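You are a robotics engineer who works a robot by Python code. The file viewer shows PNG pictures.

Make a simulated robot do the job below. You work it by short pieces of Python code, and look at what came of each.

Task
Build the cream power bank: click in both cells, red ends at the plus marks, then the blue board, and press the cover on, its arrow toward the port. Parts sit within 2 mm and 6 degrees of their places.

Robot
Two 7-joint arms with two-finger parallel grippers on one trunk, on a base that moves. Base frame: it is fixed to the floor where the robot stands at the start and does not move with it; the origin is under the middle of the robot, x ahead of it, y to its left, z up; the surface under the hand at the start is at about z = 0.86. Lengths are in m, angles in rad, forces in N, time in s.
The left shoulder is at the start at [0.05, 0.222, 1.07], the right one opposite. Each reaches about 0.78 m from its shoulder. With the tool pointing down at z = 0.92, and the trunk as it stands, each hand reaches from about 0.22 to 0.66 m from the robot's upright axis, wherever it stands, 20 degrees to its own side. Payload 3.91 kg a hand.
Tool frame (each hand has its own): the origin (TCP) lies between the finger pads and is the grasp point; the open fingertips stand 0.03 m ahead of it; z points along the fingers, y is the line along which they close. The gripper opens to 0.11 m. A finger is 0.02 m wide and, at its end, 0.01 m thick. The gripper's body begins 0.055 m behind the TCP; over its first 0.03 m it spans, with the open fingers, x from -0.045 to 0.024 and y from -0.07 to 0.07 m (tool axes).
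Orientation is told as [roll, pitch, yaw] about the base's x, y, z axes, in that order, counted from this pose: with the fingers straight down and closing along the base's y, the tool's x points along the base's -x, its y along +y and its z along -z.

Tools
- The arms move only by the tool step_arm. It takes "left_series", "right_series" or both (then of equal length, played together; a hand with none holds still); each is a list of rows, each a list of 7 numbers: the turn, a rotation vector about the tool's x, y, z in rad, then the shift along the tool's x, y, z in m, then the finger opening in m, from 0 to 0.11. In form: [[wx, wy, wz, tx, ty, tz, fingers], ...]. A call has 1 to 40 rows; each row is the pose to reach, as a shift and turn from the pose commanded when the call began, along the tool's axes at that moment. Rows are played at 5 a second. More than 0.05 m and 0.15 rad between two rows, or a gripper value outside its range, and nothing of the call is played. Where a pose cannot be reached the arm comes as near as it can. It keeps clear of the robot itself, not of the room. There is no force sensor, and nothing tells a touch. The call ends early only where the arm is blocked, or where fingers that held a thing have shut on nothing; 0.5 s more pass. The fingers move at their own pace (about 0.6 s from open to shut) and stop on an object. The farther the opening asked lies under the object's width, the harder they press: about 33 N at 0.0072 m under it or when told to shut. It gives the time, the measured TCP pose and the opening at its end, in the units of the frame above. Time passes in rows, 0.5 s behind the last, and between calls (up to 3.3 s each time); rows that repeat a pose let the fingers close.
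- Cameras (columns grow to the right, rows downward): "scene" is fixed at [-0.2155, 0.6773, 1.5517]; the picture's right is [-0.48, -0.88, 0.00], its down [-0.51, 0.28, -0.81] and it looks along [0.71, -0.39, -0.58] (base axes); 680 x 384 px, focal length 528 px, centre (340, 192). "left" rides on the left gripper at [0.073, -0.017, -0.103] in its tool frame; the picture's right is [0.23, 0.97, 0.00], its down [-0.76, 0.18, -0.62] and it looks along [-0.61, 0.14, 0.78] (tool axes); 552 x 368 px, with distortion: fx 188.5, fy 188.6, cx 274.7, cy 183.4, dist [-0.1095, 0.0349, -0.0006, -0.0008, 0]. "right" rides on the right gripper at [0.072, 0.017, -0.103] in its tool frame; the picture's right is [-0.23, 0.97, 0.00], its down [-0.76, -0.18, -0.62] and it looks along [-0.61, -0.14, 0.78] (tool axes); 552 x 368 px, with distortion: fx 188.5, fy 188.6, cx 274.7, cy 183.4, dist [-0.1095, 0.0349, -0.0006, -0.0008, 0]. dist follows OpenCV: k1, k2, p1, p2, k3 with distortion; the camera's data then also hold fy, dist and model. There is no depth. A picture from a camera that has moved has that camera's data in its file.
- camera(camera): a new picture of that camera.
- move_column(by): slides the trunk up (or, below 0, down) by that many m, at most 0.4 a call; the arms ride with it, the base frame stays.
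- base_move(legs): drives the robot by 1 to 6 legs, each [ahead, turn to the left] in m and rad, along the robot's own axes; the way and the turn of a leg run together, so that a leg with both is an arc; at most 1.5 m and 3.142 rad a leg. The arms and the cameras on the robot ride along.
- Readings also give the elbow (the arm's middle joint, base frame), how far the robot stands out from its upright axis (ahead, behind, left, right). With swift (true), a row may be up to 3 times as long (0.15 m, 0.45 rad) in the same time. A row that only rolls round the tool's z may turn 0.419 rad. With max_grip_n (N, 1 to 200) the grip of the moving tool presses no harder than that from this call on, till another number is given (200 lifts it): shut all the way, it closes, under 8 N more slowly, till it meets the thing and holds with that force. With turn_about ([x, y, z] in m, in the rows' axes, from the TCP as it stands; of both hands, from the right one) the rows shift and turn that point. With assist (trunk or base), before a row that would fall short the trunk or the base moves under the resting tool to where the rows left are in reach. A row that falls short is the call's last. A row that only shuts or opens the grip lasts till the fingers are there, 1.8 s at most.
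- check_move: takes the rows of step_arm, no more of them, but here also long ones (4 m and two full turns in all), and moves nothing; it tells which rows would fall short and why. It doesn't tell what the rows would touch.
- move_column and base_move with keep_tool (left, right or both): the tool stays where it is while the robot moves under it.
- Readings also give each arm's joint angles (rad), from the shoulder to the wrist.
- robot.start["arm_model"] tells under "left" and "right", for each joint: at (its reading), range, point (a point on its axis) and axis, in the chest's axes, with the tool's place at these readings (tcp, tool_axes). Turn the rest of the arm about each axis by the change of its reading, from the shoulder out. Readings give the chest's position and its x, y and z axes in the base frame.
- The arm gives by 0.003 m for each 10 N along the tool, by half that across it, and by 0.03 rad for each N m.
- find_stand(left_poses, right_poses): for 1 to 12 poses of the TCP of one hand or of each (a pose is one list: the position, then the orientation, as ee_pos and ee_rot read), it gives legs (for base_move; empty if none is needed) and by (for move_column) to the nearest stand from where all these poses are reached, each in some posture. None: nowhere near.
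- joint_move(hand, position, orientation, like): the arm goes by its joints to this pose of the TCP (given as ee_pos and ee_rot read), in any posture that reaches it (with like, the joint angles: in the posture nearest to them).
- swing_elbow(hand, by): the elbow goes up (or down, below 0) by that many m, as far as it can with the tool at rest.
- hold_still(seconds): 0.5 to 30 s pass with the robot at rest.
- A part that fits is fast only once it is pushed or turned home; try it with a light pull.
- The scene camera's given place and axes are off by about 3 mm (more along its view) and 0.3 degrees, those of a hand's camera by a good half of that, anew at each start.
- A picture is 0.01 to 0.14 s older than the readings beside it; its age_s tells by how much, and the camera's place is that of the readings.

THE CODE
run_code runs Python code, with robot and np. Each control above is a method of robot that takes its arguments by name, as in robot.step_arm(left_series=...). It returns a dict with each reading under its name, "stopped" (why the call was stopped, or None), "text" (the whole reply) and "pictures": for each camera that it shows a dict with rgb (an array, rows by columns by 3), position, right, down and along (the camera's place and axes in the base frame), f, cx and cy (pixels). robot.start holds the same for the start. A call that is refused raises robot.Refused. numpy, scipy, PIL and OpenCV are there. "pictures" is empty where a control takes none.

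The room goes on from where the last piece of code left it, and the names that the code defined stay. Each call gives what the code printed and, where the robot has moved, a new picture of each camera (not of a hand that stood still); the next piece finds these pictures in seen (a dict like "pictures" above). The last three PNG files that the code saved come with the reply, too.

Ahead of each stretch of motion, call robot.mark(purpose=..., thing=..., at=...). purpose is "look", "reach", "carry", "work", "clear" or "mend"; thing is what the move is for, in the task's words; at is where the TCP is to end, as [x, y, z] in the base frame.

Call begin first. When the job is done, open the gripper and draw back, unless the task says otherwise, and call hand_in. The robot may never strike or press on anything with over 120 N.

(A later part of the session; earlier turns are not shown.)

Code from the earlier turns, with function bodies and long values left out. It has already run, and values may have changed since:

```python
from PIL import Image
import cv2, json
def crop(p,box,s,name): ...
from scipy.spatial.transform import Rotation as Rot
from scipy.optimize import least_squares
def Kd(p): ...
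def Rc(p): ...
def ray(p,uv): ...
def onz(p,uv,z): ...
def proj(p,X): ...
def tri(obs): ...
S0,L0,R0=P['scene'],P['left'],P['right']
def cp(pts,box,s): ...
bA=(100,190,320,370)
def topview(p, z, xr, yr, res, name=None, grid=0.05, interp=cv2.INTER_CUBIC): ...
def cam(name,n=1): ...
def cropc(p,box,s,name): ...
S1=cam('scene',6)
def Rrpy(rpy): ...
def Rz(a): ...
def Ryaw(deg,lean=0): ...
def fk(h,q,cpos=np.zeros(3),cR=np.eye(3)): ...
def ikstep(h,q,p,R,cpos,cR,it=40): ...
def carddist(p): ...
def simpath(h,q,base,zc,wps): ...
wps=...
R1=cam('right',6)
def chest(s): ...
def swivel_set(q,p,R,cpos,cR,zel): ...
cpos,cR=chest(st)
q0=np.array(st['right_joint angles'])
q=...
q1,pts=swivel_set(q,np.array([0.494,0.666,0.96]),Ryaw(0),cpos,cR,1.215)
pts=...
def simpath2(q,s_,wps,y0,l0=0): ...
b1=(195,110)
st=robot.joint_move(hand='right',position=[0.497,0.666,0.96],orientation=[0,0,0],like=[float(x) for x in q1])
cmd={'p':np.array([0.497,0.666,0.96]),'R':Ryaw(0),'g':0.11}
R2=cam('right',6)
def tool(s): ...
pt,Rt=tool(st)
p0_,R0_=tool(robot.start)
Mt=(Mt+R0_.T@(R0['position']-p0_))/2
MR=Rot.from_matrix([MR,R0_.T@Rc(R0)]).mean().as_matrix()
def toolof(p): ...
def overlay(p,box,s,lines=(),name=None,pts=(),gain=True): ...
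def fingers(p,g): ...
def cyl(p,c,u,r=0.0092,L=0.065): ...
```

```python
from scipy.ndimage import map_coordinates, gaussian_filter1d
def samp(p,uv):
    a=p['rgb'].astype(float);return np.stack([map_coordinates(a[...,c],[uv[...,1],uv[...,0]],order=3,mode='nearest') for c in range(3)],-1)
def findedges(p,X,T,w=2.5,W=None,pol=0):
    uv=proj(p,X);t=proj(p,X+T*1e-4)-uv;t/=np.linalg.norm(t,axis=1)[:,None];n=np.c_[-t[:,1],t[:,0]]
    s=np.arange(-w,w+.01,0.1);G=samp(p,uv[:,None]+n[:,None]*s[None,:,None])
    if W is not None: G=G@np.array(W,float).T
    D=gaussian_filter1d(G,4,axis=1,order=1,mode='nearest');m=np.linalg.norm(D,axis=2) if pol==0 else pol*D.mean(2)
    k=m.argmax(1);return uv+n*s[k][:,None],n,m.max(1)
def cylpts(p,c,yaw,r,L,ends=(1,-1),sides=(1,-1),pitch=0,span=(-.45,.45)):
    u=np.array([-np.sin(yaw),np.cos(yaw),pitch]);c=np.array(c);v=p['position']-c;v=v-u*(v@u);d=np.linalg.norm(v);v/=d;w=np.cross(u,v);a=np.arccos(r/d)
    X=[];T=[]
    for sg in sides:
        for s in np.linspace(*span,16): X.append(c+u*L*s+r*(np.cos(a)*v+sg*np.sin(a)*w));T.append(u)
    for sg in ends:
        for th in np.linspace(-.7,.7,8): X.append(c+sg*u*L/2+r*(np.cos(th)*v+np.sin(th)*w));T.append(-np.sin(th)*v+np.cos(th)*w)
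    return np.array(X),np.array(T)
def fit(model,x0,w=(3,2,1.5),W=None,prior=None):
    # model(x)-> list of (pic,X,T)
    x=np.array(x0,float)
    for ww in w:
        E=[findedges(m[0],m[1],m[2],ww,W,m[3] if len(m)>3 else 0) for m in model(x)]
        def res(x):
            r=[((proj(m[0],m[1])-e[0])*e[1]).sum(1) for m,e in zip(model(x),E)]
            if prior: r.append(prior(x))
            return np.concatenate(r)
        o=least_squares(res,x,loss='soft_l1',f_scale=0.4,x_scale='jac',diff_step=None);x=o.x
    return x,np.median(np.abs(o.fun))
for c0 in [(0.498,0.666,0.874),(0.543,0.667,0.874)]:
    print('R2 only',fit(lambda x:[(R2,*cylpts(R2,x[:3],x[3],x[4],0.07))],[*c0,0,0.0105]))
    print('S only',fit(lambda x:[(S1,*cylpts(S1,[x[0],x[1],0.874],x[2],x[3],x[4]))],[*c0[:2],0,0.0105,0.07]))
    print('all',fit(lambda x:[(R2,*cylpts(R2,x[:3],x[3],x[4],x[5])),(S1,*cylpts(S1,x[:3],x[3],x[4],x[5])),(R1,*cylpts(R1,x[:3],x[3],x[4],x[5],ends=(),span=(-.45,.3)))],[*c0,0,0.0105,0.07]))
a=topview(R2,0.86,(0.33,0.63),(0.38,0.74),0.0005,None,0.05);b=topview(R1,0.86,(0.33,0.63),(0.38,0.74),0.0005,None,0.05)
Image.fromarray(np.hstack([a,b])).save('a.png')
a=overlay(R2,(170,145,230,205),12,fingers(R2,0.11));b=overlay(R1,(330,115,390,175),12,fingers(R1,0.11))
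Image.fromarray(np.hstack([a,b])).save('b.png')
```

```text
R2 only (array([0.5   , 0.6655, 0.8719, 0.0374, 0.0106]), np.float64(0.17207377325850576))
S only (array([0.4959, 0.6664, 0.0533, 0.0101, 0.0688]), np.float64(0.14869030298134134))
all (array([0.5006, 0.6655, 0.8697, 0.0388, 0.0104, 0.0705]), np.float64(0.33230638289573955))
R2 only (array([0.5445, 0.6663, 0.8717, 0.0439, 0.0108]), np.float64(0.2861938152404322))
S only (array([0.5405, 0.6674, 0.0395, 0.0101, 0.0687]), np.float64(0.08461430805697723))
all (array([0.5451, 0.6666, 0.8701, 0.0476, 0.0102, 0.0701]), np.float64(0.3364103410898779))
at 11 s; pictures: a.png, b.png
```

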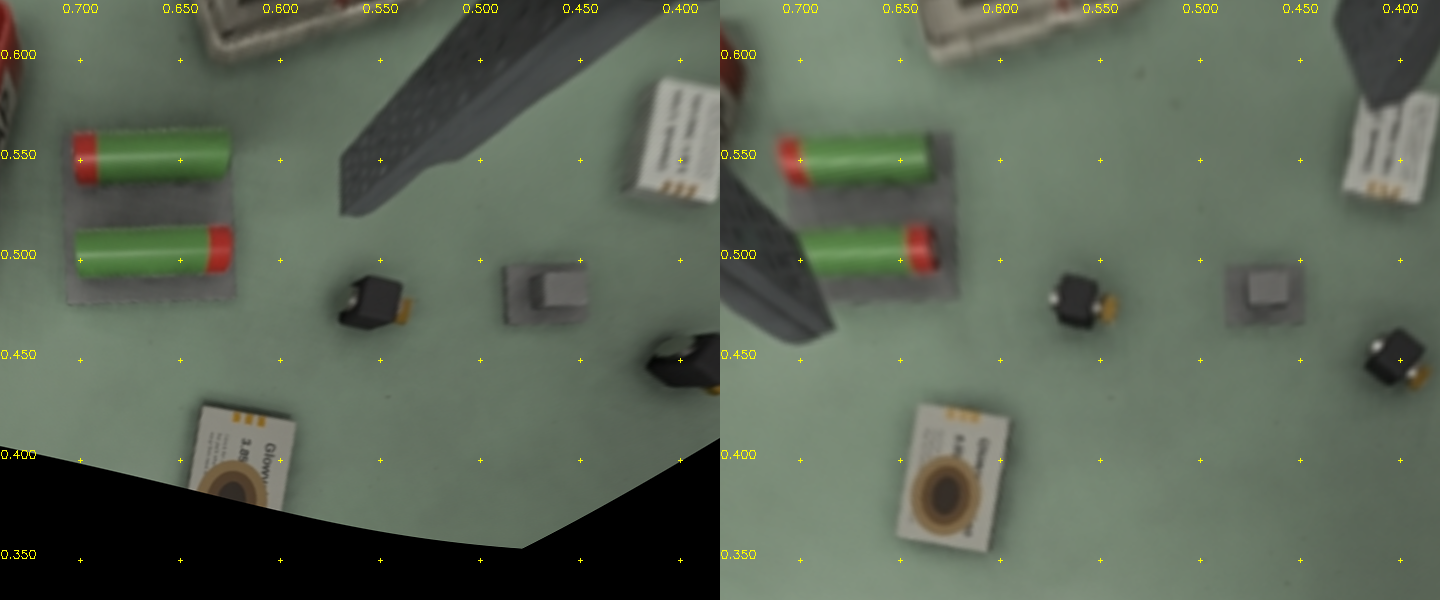

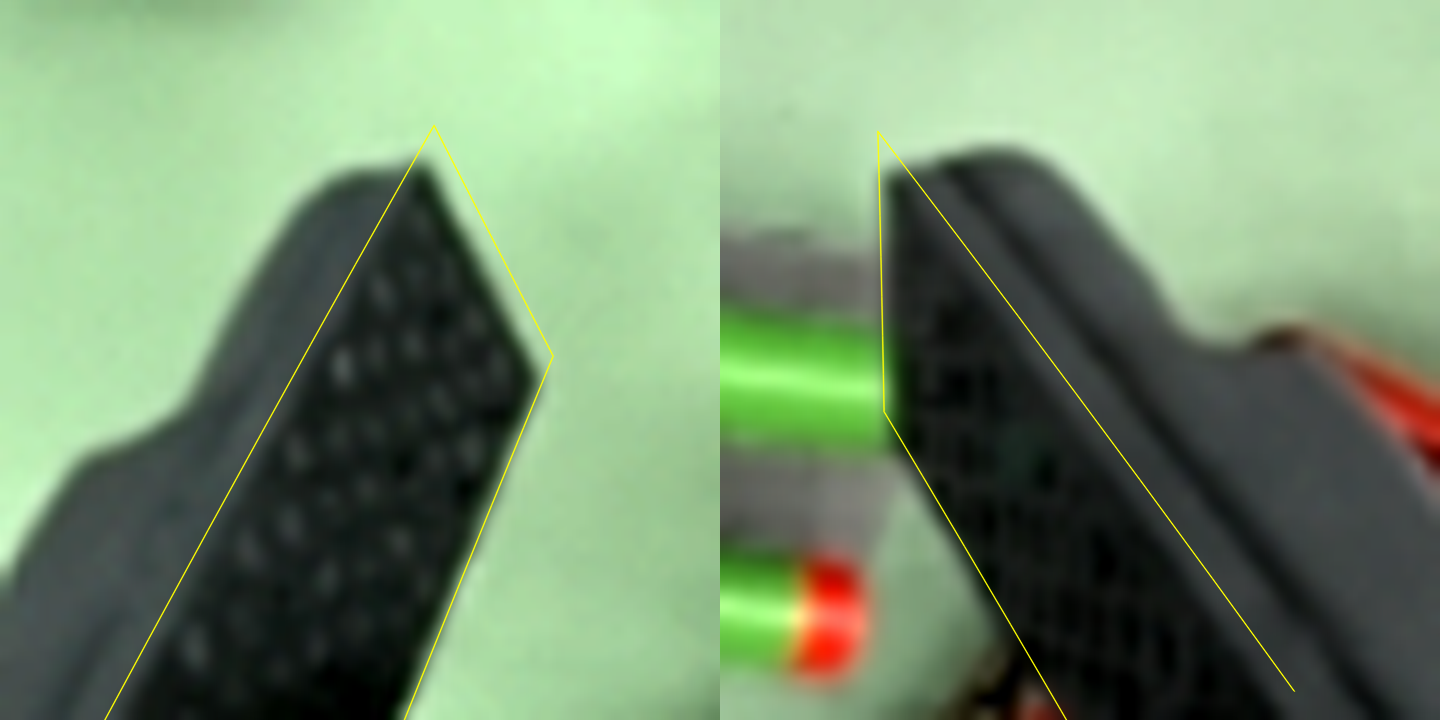

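```python
Mt=np.array([0.072,0.017,-0.103])
tipuv=np.vstack([cp([(421,157),(536,380)],(170,145),12),cp([(167,176),(170,445)],(330,115),12)])
tipX=np.array([[0.01,-0.055,0.03],[-0.01,-0.055,0.03],[0.01,0.055,0.03],[-0.01,0.055,0.03]])
def setpose(p,pos,R,tl=None):
    q=dict(p);q['position']=pos;q['right'],q['down'],q['along']=R.T
    if tl is not None: q['tool']=tl
    return q
def corr(p,m,dv=np.zeros(6)):
    t,R=toolof(p);t=t+dv[:3];R=Rot.from_rotvec(dv[3:]).as_matrix()@R
    return setpose(p,t+R@(Mt+m[:3]),R@Rot.from_rotvec(m[3:]).as_matrix()@MR,(t,R))
def corrS(p,m): return setpose(p,p['position']+m[:3],Rot.from_rotvec(m[3:]).as_matrix()@Rc(p))
T0=dict(R2);T0['tool']=(np.zeros(3),np.eye(3))
def tipres(m,dz=0): return (proj(corr(T0,m),tipX+[0,0,dz])-tipuv).ravel()
o=least_squares(lambda m:np.r_[tipres(m)/0.3,m[:3]/0.002,m[3:]/0.003],np.zeros(6));print(o.x,tipres(o.x))
def rectpts(c,yaw,a,b,z,sides=(0,1,2,3),n=8,f=0.8):
    # a along local x, b along local y
    R=Rz(yaw);X=[];T=[]
    for k in sides:
        for s in np.linspace(-f,f,n):
            l=[(a/2,s*b/2),(s*a/2,b/2),(-a/2,s*b/2),(s*a/2,-b/2)][k];X.append(R@[l[0],l[1],0]+[c[0],c[1],z]);T.append(R@[(0,1,0),(-1,0,0),(0,-1,0),(1,0,0)][k])
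    return np.array(X),np.array(T)
def mdl(x):
    m=x[:6];r1=corr(R1,m);r2=corr(R2,m);r0=corr(R0,m);s=corrS(S1,x[6:12]);o=[]
    for c in (x[12:16],x[16:20]):
        o+=[(r2,*cylpts(r2,c[:3],c[3],0.0105,0.07)),(r1,*cylpts(r1,c[:3],c[3],0.0105,0.07,ends=(),span=(-.45,.3))),(s,*cylpts(s,c[:3],c[3],0.0105,0.07))]
    k=x[20:26];o+=[(r2,*rectpts(k[:2],*k[2:],sides=(1,2,3))),(r1,*rectpts(k[:2],*k[2:],sides=(2,3),f=0.6)),(s,*rectpts(k[:2],*k[2:],sides=(1,2,3)))]
    k=x[26:32];o+=[(r2,*rectpts(k[:2],*k[2:],sides=(0,1,2))),(r1,*rectpts(k[:2],*k[2:])),(s,*rectpts(k[:2],*k[2:])),(r0,*rectpts(k[:2],*k[2:]))]
    k=x[32:38];o+=[(r2,*rectpts(k[:2],*k[2:],sides=(0,))),(r2,*[v[-3:] for v in rectpts(k[:2],*k[2:],sides=(3,))]),(r1,*rectpts(k[:2],*k[2:],sides=(0,1,2))),(s,*rectpts(k[:2],*k[2:],sides=(0,1,3)))]
    return o
x0=np.r_[np.zeros(12),0.5003,0.6655,0.871,0.04,0.545,0.6665,0.871,0.04, 0.522,0.665,0.036,0.086,0.084,0.86, 0.483,0.468,0.036,0.03,0.04,0.86, 0.39,0.616,-0.14,0.067,0.046,0.868]
x,e=fit(mdl,x0,prior=lambda x:1.0*np.r_[tipres(x[:6])/0.4,x[:3]/0.002,x[3:6]/0.003,x[6:9]/0.004,x[9:12]/0.005]);print(e)
for a,b in((0,6),(6,12),(12,16),(16,20),(20,26),(26,32),(32,38)): print(x[a:b])
x_,e=fit(mdl,x0,prior=lambda x:1.0*np.r_[x[:3]/0.002,x[3:6]/0.003,x[6:9]/0.004,x[9:12]/0.005]);print(e)
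for a,b in((0,6),(6,12),(12,16),(16,20),(20,26),(26,32),(32,38)): print(x_[a:b])
```

```text
[ 0.0009  0.0009  0.0024  0.0017 -0.0003 -0.0049] [-0.0701 -0.1834  0.3691  0.5155 -0.1509 -0.6406 -0.0843  0.3568]
0.27843960314517535
[ 0.0013  0.0012  0.003   0.0024 -0.0056 -0.002 ]
[-0.0025 -0.0007  0.0027 -0.0002  0.0012  0.001 ]
[0.4998 0.6663 0.8691 0.0447]
[0.544  0.6673 0.8697 0.0467]
[ 0.4367  0.6639  0.0311 -0.0866  0.087   0.8554]
[0.4833 0.4689 0.0192 0.0316 0.0413 0.8584]
[ 0.39    0.6192 -0.1753  0.0659  0.0433  0.8649]
0.23492186748345428
[-0.0005 -0.0001  0.0004  0.0019 -0.0037 -0.0015]
[-0.0011 -0.0016  0.0055  0.0006  0.0012  0.0001]
[0.5011 0.6652 0.8717 0.0439]
[0.5452 0.6661 0.8724 0.0432]
[0.5134 0.6647 0.0205 0.065  0.0861 0.8586]
[0.4846 0.468  0.0192 0.0316 0.0412 0.8606]
[ 0.3914  0.6183 -0.1787  0.0659  0.0435  0.8674]
at 11 s; pictures: none, as the robot has not moved
```

```python
mh=np.array([0.0011,0.0011,0.0027,0.002,-0.003,-0.003]);ms=x[6:12].copy()
LOG=[]
def mkrows(poses):
    return [[float(v) for v in np.r_[Rot.from_matrix(cmd['R'].T@R).as_rotvec(),cmd['R'].T@(p-cmd['p']),g]] for p,R,g in poses]
def play(poses,**kw):
    global st
    st=robot.step_arm(right_series=mkrows(poses),**kw)
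    cmd['p'],cmd['R'],cmd['g']=np.array(poses[-1][0],float),poses[-1][1],poses[-1][2]
    t,R=tool(st);s='t %.1f stopped %s gap %.4f pos %s err %s roterr %s'%(st['time_s'],st['stopped'],st['right_finger_gap'],t,(t-cmd['p'])*1000,Rot.from_matrix(R@cmd['R'].T).as_rotvec())
    if 'right' in st['pictures']:
        t2,R2_=toolof(st['pictures']['right']);s+='\n   cam err %s %s'%((t2-cmd['p'])*1000,Rot.from_matrix(R2_@cmd['R'].T).as_rotvec())
    print(s,'\n   q',st['right_joint angles'],'elbow',st['right_elbow'],'chest',st['chest position'][2]);LOG.append((dict(cmd),st))
    if st['stopped']: raise RuntimeError(st['text'])
    return st
def seg(p,R=None,g=None,n=4,frm=None,ease=True):
    p0,R0_,g0=frm or (cmd['p'],cmd['R'],cmd['g']);R=R0_ if R is None else R;g=g0 if g is None else g;p=np.array(p,float)
    w=Rot.from_matrix(R0_.T@R).as_rotvec();o=[]
    for k in range(1,n+1):
        s=k/n;s=0.5*s+0.5*(3*s*s-2*s**3) if ease else s
        o.append((p0+(p-p0)*s,R0_@Rot.from_rotvec(w*s).as_matrix(),g))
    return o
robot.mark(purpose='reach',thing='first cell',at=[0.4998,0.6663,0.901])
play(seg([0.4998,0.6663,0.901],Ryaw(2.3),0.082,5))
R3r=cam('right',6);R3=corr(R3r,mh)
for c0 in [(0.4998,0.6663,0.8695),(0.544,0.6673,0.8695)]:
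    print('R3 only',fit(lambda x:[(R3,*cylpts(R3,x[:3],x[3],x[4],0.07))],[*c0,0.04,0.0105]))
overlay(R3,(170,100,390,220),7,fingers(R3,st['right_finger_gap'])+cyl(R3,(0.4998,0.6663,0.8695),(-0.04,1,0),0.0105,0.07),'a.png');print(toolof(R3r)[0])
```

```text
t 12.3 stopped None gap 0.0823 pos [0.5009 0.665  0.8993] err [ 1.1 -1.3 -1.7] roterr [-0.001  -0.     -0.0031] 
   q [1.965, -0.223, -2.119, 1.096, -0.902, 1.244, -1.698] elbow [0.4608, 0.392, 1.1701] chest 1.0704
R3 only (array([0.5008, 0.6642, 0.8672, 0.0398, 0.0107]), np.float64(0.165869885780636))
R3 only (array([0.5437, 0.6651, 0.8681, 0.0327, 0.01  ]), np.float64(0.1542376385610786))
[0.5001 0.6643 0.8984]
at 12 s; pictures: scene, right, a.png
```

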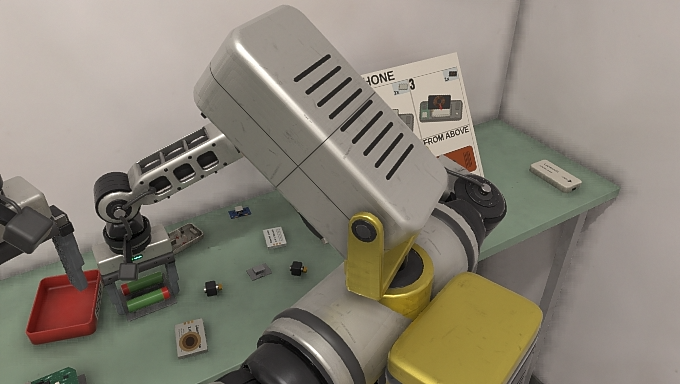

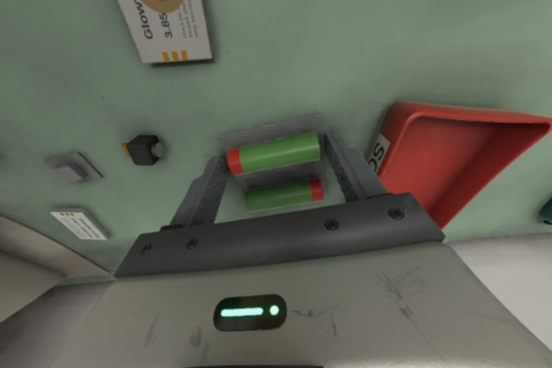

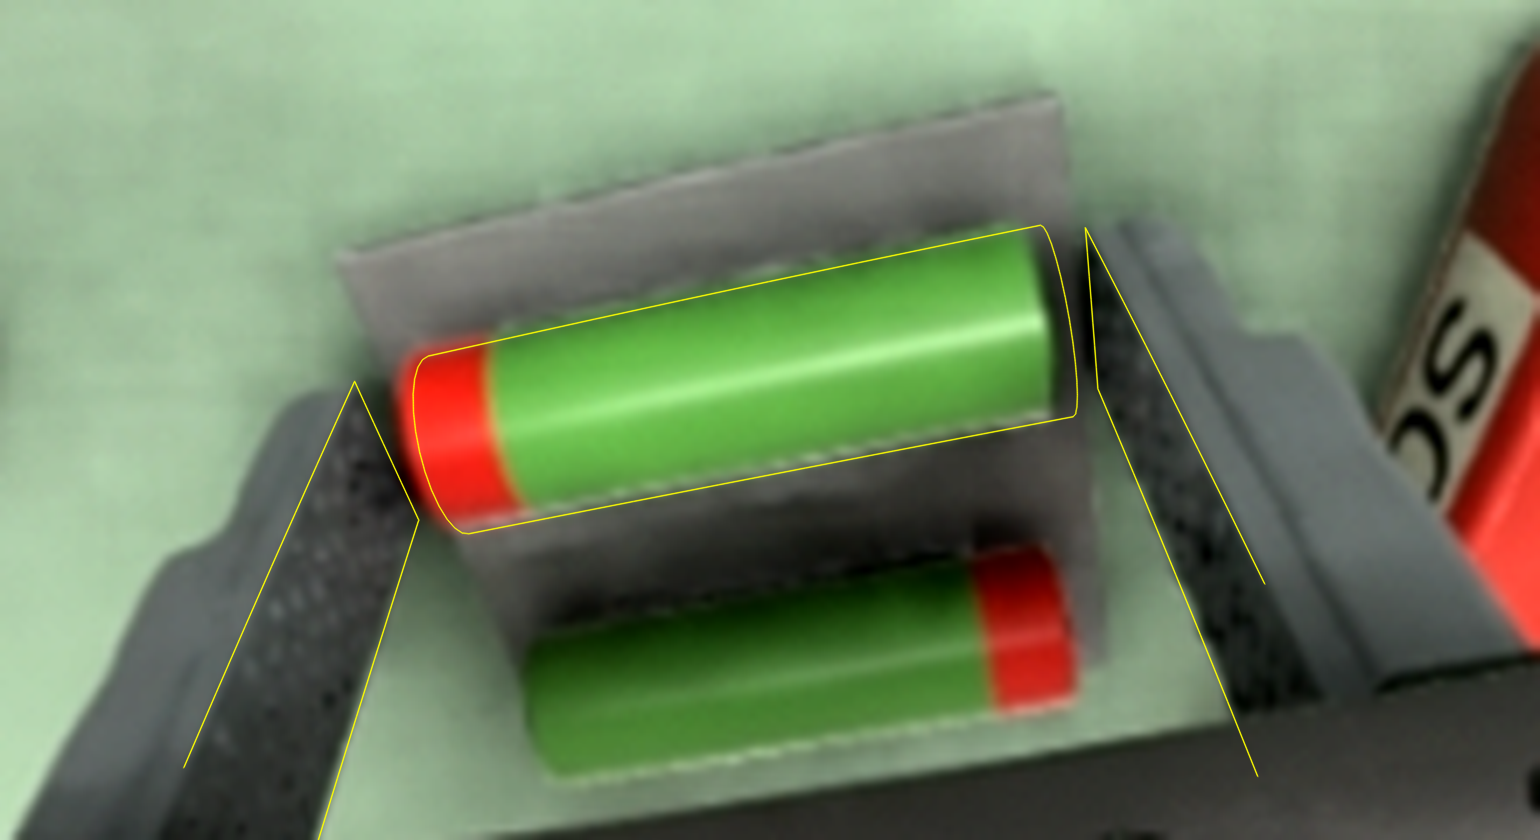

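```python
def hand(n=6,usecmd=True):
    p=cam('right',n);raw=toolof(p)
    if usecmd: p['tool']=(cmd['p'].copy(),cmd['R'].copy())
    q=corr(p,mh);q['raw']=raw;q['gap']=st['right_finger_gap'];q['meas']=tool(st)
    print('cam-cmd',(raw[0]-cmd['p'])*1000,Rot.from_matrix(raw[1]@cmd['R'].T).as_rotvec());return q
def bez(ctrl,yaws,n,g=None,leans=(0,0),rs=(0,1)):
    C=np.array([cmd['p']]+[list(c) for c in ctrl],float);o=[]
    for k in range(1,n+1):
        s=k/n;s=0.5*s+0.5*(3*s*s-2*s**3);Q=C.copy()
        while len(Q)>1: Q=Q[:-1]*(1-s)+Q[1:]*s
        u=np.clip((s-rs[0])/(rs[1]-rs[0]),0,1)
        o.append((Q[0],Ryaw(yaws[0]+(yaws[1]-yaws[0])*u,leans[0]+(leans[1]-leans[0])*u),cmd['g'] if g is None else (g(s) if callable(g) else g)))
    return o
play([(cmd['p'],cmd['R'],0.061)]*2)
robot.mark(purpose='carry',thing='first cell',at=[0.621,0.601,0.902])
play(bez([(0.4998,0.6663,0.95),(0.52,0.655,0.965),(0.568,0.615,0.965)],(2.3,14),7,rs=(0.2,1)))
R4=hand()
overlay(R4,(170,100,390,220),7,[],'a.png')
topview(R4,0.867,(0.58,0.70),(0.51,0.67),0.000125,'b.png',0.02);
```

```text
t 13.4 stopped None gap 0.0692 pos [0.5009 0.6651 0.8992] err [ 1.1 -1.2 -1.8] roterr [ 0.      0.     -0.0031] 
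   q [1.965, -0.223, -2.119, 1.096, -0.902, 1.244, -1.696] elbow [0.4608, 0.392, 1.1701] chest 1.0704
t 15.4 stopped None gap 0.0692 pos [0.5683 0.6146 0.9652] err [ 0.3 -0.4  0.2] roterr [ 0.0015  0.0024 -0.0023] 
   q [2.019, -0.028, -2.042, 1.075, -0.937, 1.407, -2.058] elbow [0.4856, 0.3414, 1.1925] chest 1.0704
cam-cmd [-1.1499 -0.1037  0.8976] [0.0004 0.0041 0.0005]
at 15 s; pictures: scene, right, a.png, b.png
```

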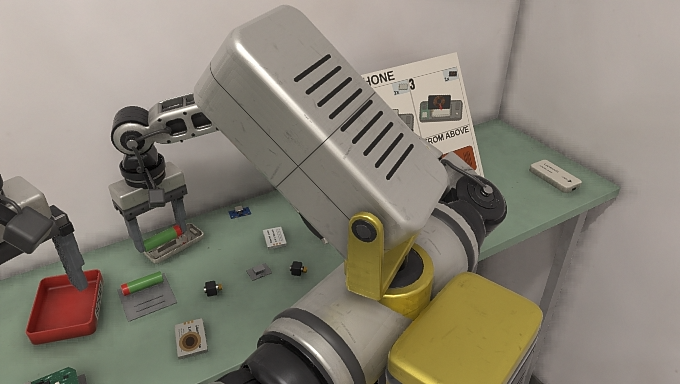

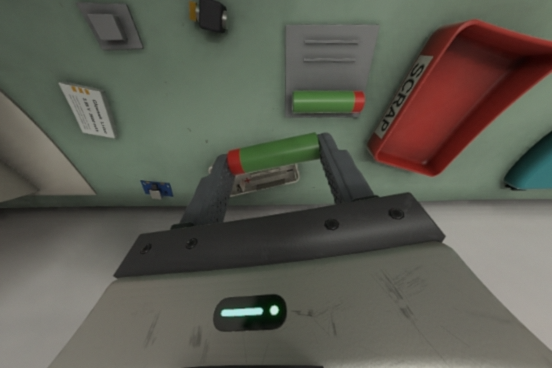

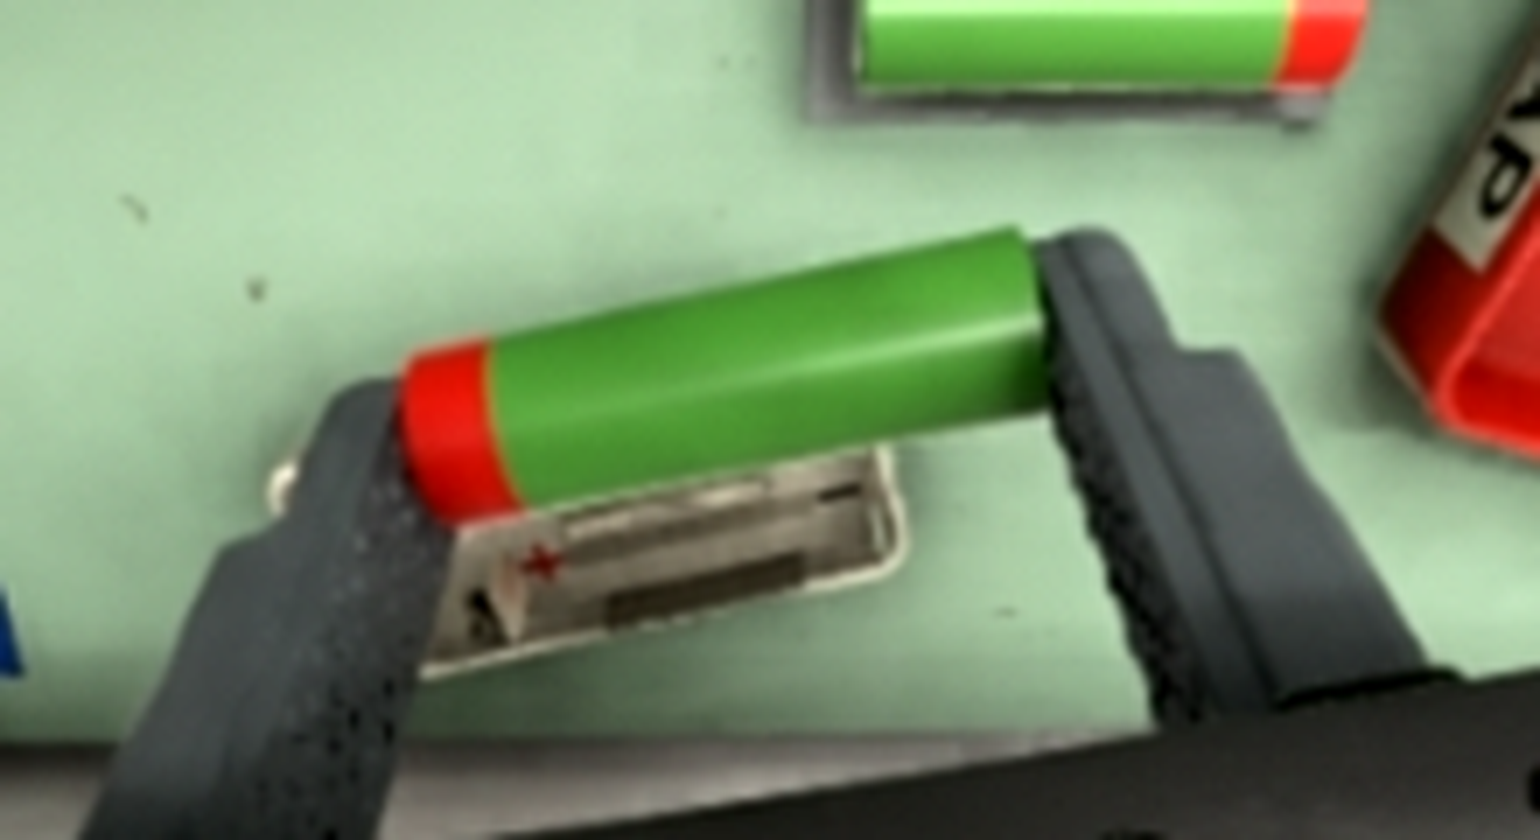

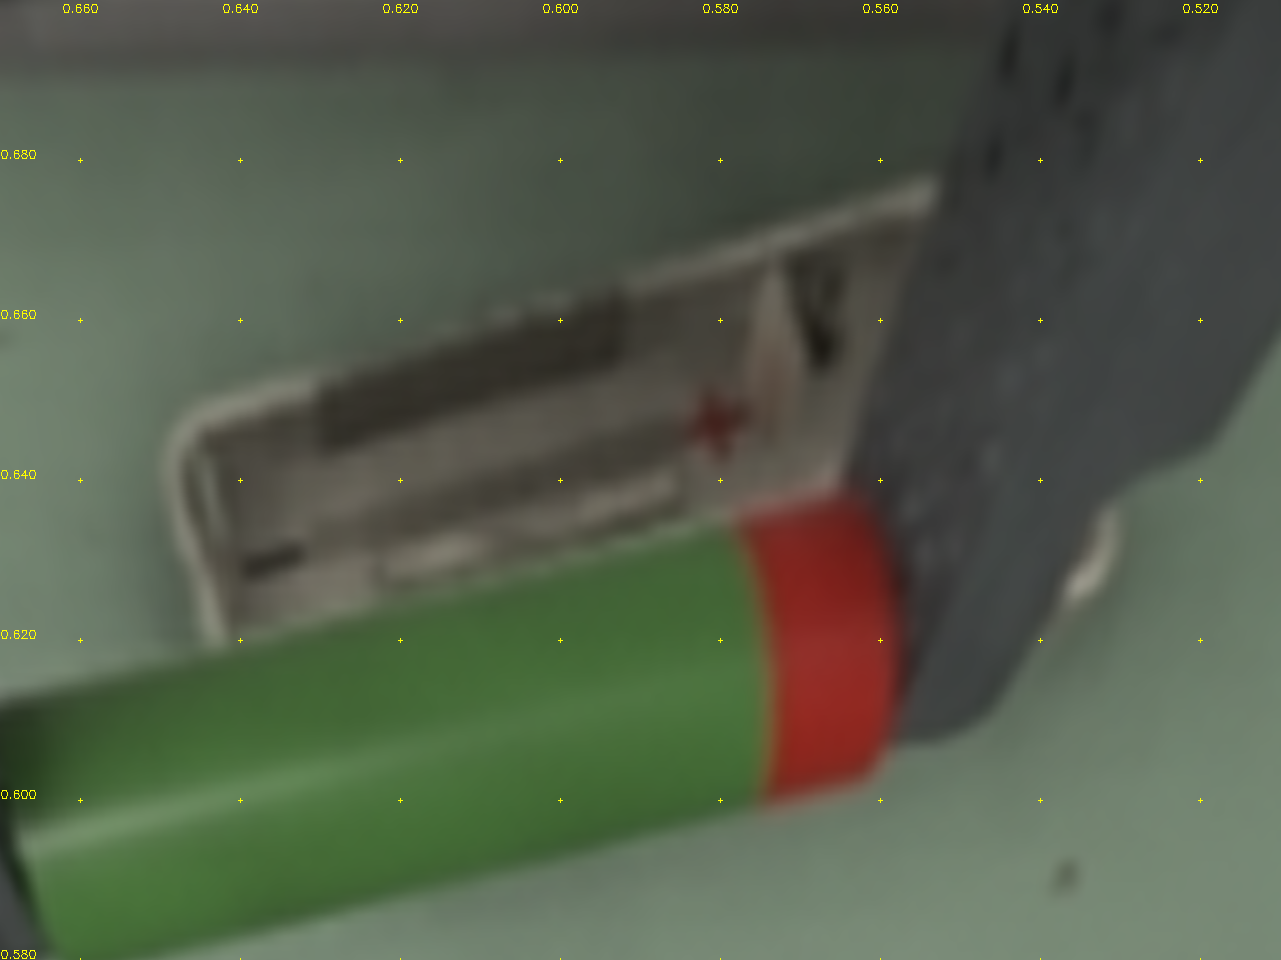

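```python
play(seg([0.622,0.601,0.945],Ryaw(17),None,4))
R5=hand()
overlay(R5,(180,90,340,190),9,[],'a.png')
topview(R5,0.867,(0.58,0.70),(0.51,0.67),0.000125,'b.png',0.02);
```

```text
t 16.7 stopped None gap 0.0692 pos [0.6232 0.5988 0.9439] err [ 1.2 -2.2 -1.1] roterr [-0.001  -0.0003 -0.0047] 
   q [1.918, -0.023, -2.061, 0.885, -0.984, 1.44, -2.267] elbow [0.4952, 0.3426, 1.1615] chest 1.0704
cam-cmd [ 0.3557 -0.1572 -0.9405] [-0.0023  0.0018 -0.0029]
at 17 s; pictures: scene, right, a.png, b.png
```

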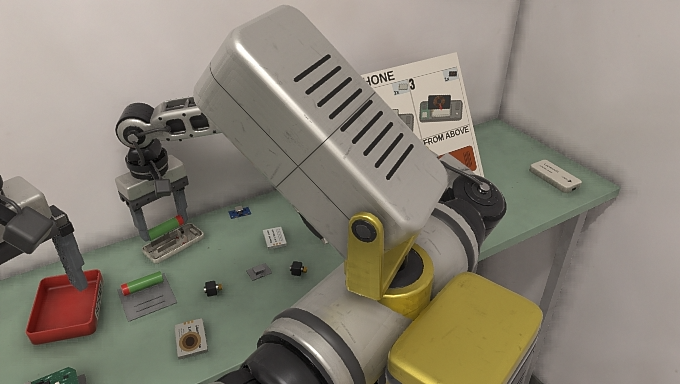

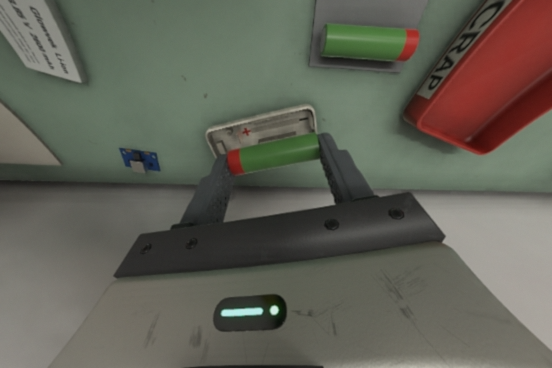

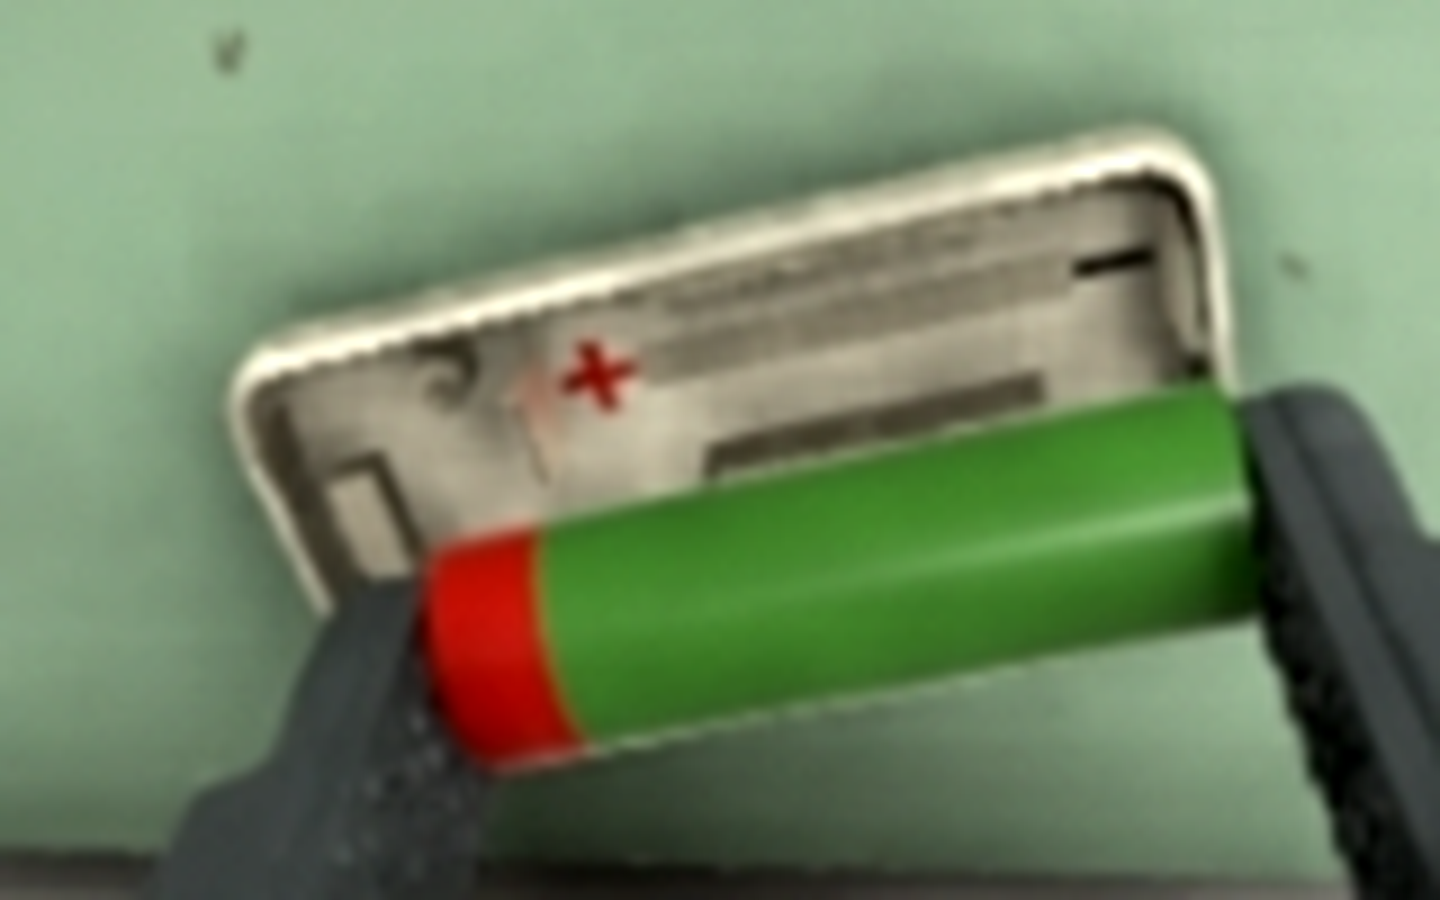

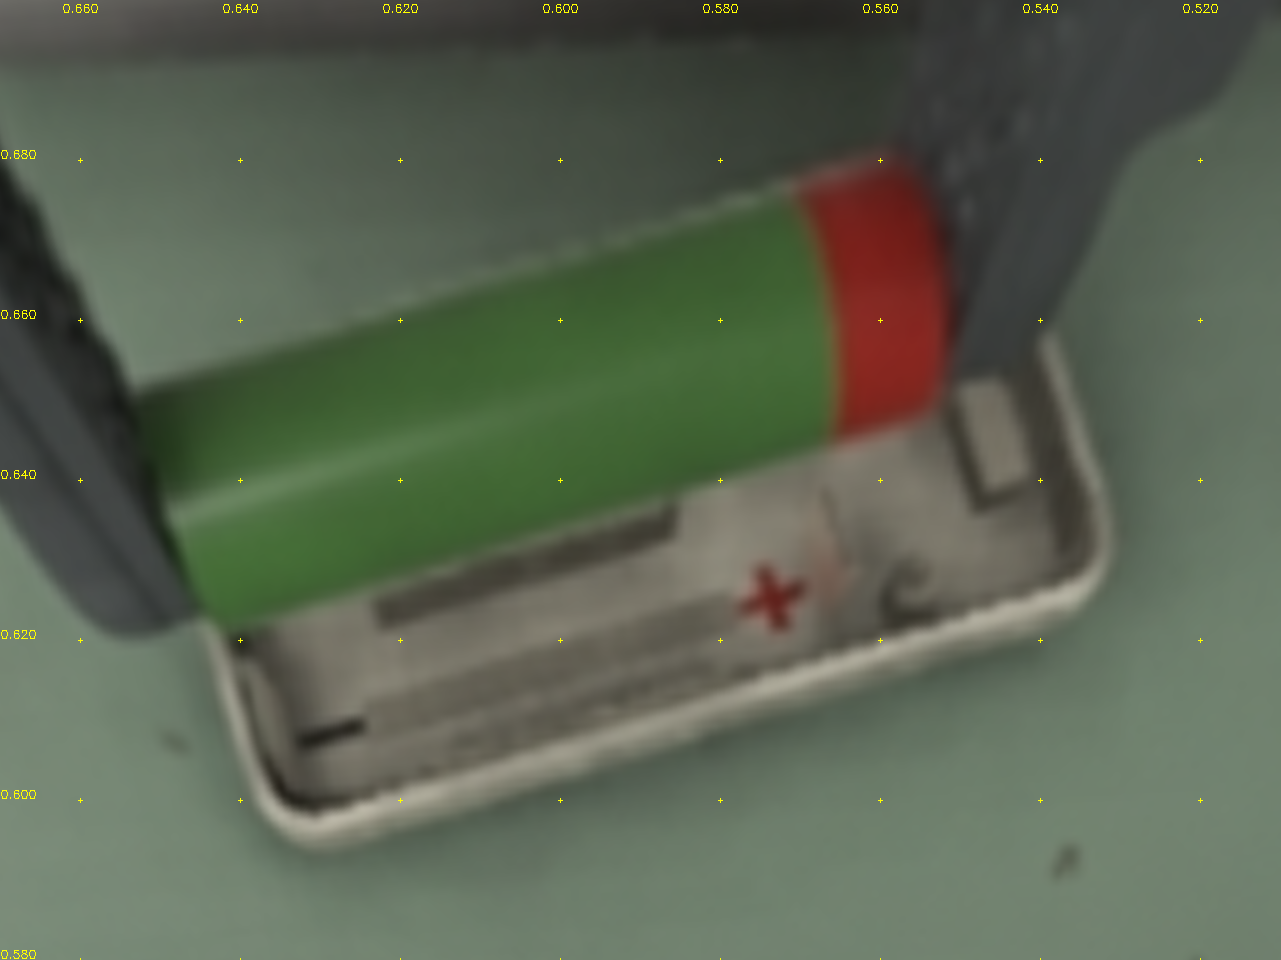

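```python
def withtool(p,t,R):
    q=dict(p);q['tool']=(np.array(t,float),R);return corr(q,mh)
R1c=corr(R1,mh);R0c=corr(R0,mh);R2c=withtool(R2,(0.497,0.666,0.96),Ryaw(0));R3c=withtool(R3r,(0.4998,0.6663,0.901),Ryaw(2.3));S1c=corrS(S1,ms)
def blob(p,uv,r=4,kind='dark'):
    uv=np.array(uv,float).ravel()
    for it in range(5):
        s=np.arange(-r,r+.01,0.25);U,V=np.meshgrid(s,s);G=samp(p,np.stack([U+uv[0],V+uv[1]],-1));k=U*U+V*V<=r*r
        f={'dark':-G.mean(2),'light':G.mean(2),'red':(G[...,0]-G[...,1])/G.sum(2)}[kind];lo=np.percentile(f[k],40);w=np.clip(f-lo-0.3*(f[k].max()-lo),0,None)*k
        uv=uv+[(w*U).sum()/w.sum(),(w*V).sum()/w.sum()]
    return uv
b4=(170,100);b5=(180,90)
stain=[(R4,blob(R4,cp([(257,289)],b4,7))),(R5,blob(R5,cp([(229,52)],b5,9))),(R1c,blob(R1,cp([(503,500)],b1,8),2.5)),(S1c,blob(S1,cp([(651,346)],bA,6),2.5))]
print('stain',tri(stain[:2]),tri(stain[:3]),tri(stain))
plusN=[(R5,blob(R5,cp([(600,376)],b5,9),5,'red')),(R2c,blob(R2,cp([(452,805)],b4,7),3,'red')),(R1c,blob(R1,cp([(622,615)],b1,8),2.5,'red'))]
print('plusN',tri(plusN[:2]),tri(plusN))
plusF=[(R4,blob(R4,cp([(541,562)],b4,7),4,'red')),(R1c,blob(R1,cp([(636,678)],b1,8),2.5,'red')),(S1c,blob(S1,cp([(463,287)],bA,6),2.5,'red'))]
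print('plusF',tri(plusF))
mN=blob(R5,cp([(1112,264)],b5,9),5);mF=blob(R4,cp([(840,493)],b4,7),4)
for z in (0.859,0.860,0.861,0.862):
    a,b,c,d=onz(R5,plusN[0][1],z)[0],onz(R5,mN,z)[0],onz(R4,plusF[0][1],z)[0],onz(R4,mF,z)[0]
    print(z,(a+b)/2,np.linalg.norm(a-b),np.degrees(np.arctan2(a[0]-b[0],b[1]-a[1])),(c+d)/2,np.linalg.norm(c-d),np.degrees(np.arctan2(c[0]-d[0],d[1]-c[1])),np.linalg.norm(a+b-c-d)/2)
for nm,p in (('R2',R2c),('R3',R3c),('R4',R4),('R5',R5)):
    print(nm,fit(lambda x:[(p,*cylpts(p,x[:3],x[3],x[4],0.07,ends=(1,-1)))],[0.5445,0.667,0.8695,0.04,0.0105]))
print('multi',fit(lambda x:[(p,*cylpts(p,x[:3],x[3],x[4],0.07,ends=(1,))) for p in (R2c,R3c,R4,R5)],[0.5445,0.667,0.8695,0.04,0.0105]))
for p in (R4,R5):
    t,R=p['tool'];yw=np.arctan2(-R[0,1],R[1,1]);xx,e=fit(lambda x:[(p,*cylpts(p,x[:3],x[3],x[4],0.07))],[*(t+[0,0,-0.0315]),yw,0.0105]);print('held',R.T@(xx[:3]-t),xx[3]-yw,xx[4],e)
```

```text
stain (array([0.5944, 0.5339, 0.8593]), [array([0.1522, 0.0124]), array([-0.194 , -0.0379])]) (array([0.5966, 0.5315, 0.8533]), [array([ 0.0201, -0.5488]), array([-0.4473,  0.6478]), array([0.1653, 0.0398])]) (array([0.5957, 0.5321, 0.856 ]), [array([-0.3487, -0.2572]), array([-0.8881,  0.3825]), array([0.353 , 0.4335]), array([0.0265, 0.5569])])
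plusN (array([0.6267, 0.5722, 0.8624]), [array([-0.4696, -0.3962]), array([0.3627, 0.1525])]) (array([0.6285, 0.5708, 0.8592]), [array([-1.3936, -0.1263]), array([ 0.2573, -0.5126]), array([0.3713, 0.353 ])])
plusF (array([0.6543, 0.5784, 0.8573]), [array([-0.4057, -0.2005]), array([0.1853, 0.5132]), array([0.1578, 0.4366])])
0.859 [0.6197 0.6017 0.859 ] 0.06155294092325705 16.806423295424523 [0.6443 0.6084 0.859 ] 0.06106399674196629 17.232954608505235 0.02548232434959689
0.86 [0.6193 0.6017 0.86  ] 0.06122254403155963 16.806423295424477 [0.6436 0.6084 0.86  ] 0.06076800063560667 17.2329546085053 0.02516601241700142
0.861 [0.6189 0.6017 0.861 ] 0.0608921471398621 16.806423295424462 [0.6428 0.6084 0.861 ] 0.06047200452924723 17.232954608505207 0.02485055653117631
0.862 [0.6185 0.6016 0.862 ] 0.06056175024816446 16.806423295424477 [0.6421 0.6085 0.862 ] 0.06017600842288775 17.232954608505345 0.024535989710374777
R2 (array([0.5452, 0.6666, 0.8687, 0.0423, 0.0108]), np.float64(0.31598658024864895))
R3 (array([0.5434, 0.6672, 0.87  , 0.0347, 0.0106]), np.float64(0.16703221414522434))
R4 (array([0.5445, 0.6689, 0.8655, 0.0404, 0.0109]), np.float64(0.1217730131678182))
R5 (array([0.5422, 0.6697, 0.8663, 0.0443, 0.011 ]), np.float64(0.11416643637512601))
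multi (array([0.5426, 0.6665, 0.8718, 0.0451, 0.0105]), np.float64(0.43846566196897196))
held [-0.0005 -0.0002  0.0318] 0.002828523084478174 0.010248751663095034 0.10398114965344407
held [-0.0006 -0.0002  0.0321] 0.019241315074901677 0.010675291430207502 0.3016095383941957
at 17 s; pictures: none, as the robot has not moved
```

```python
play(seg([0.6188,0.6017,0.924],Ryaw(17),None,3))
R6=hand();S3=cam('scene',4)
overlay(R6,(180,90,340,190),9,[],'a.png',pts=[onz(R5,plusN[0][1],0.86)[0],onz(R5,mN,0.86)[0]])
topview(R6,0.867,(0.58,0.70),(0.51,0.67),0.000125,'b.png',0.02);
overlay(S3,(110,190,230,280),10,[],'c.png');
```

```text
t 17.6 stopped None gap 0.0692 pos [0.6192 0.6016 0.9246] err [ 0.4 -0.1  0.6] roterr [-0.0041 -0.0002 -0.0037] 
   q [1.887, -0.023, -2.072, 0.913, -1.004, 1.398, -2.246] elbow [0.4964, 0.3421, 1.1548] chest 1.0704
cam-cmd [1.4462 1.4095 0.3799] [-0.0026  0.0028 -0.0029]
at 18 s; pictures: scene, right, a.png, b.png, c.png
```

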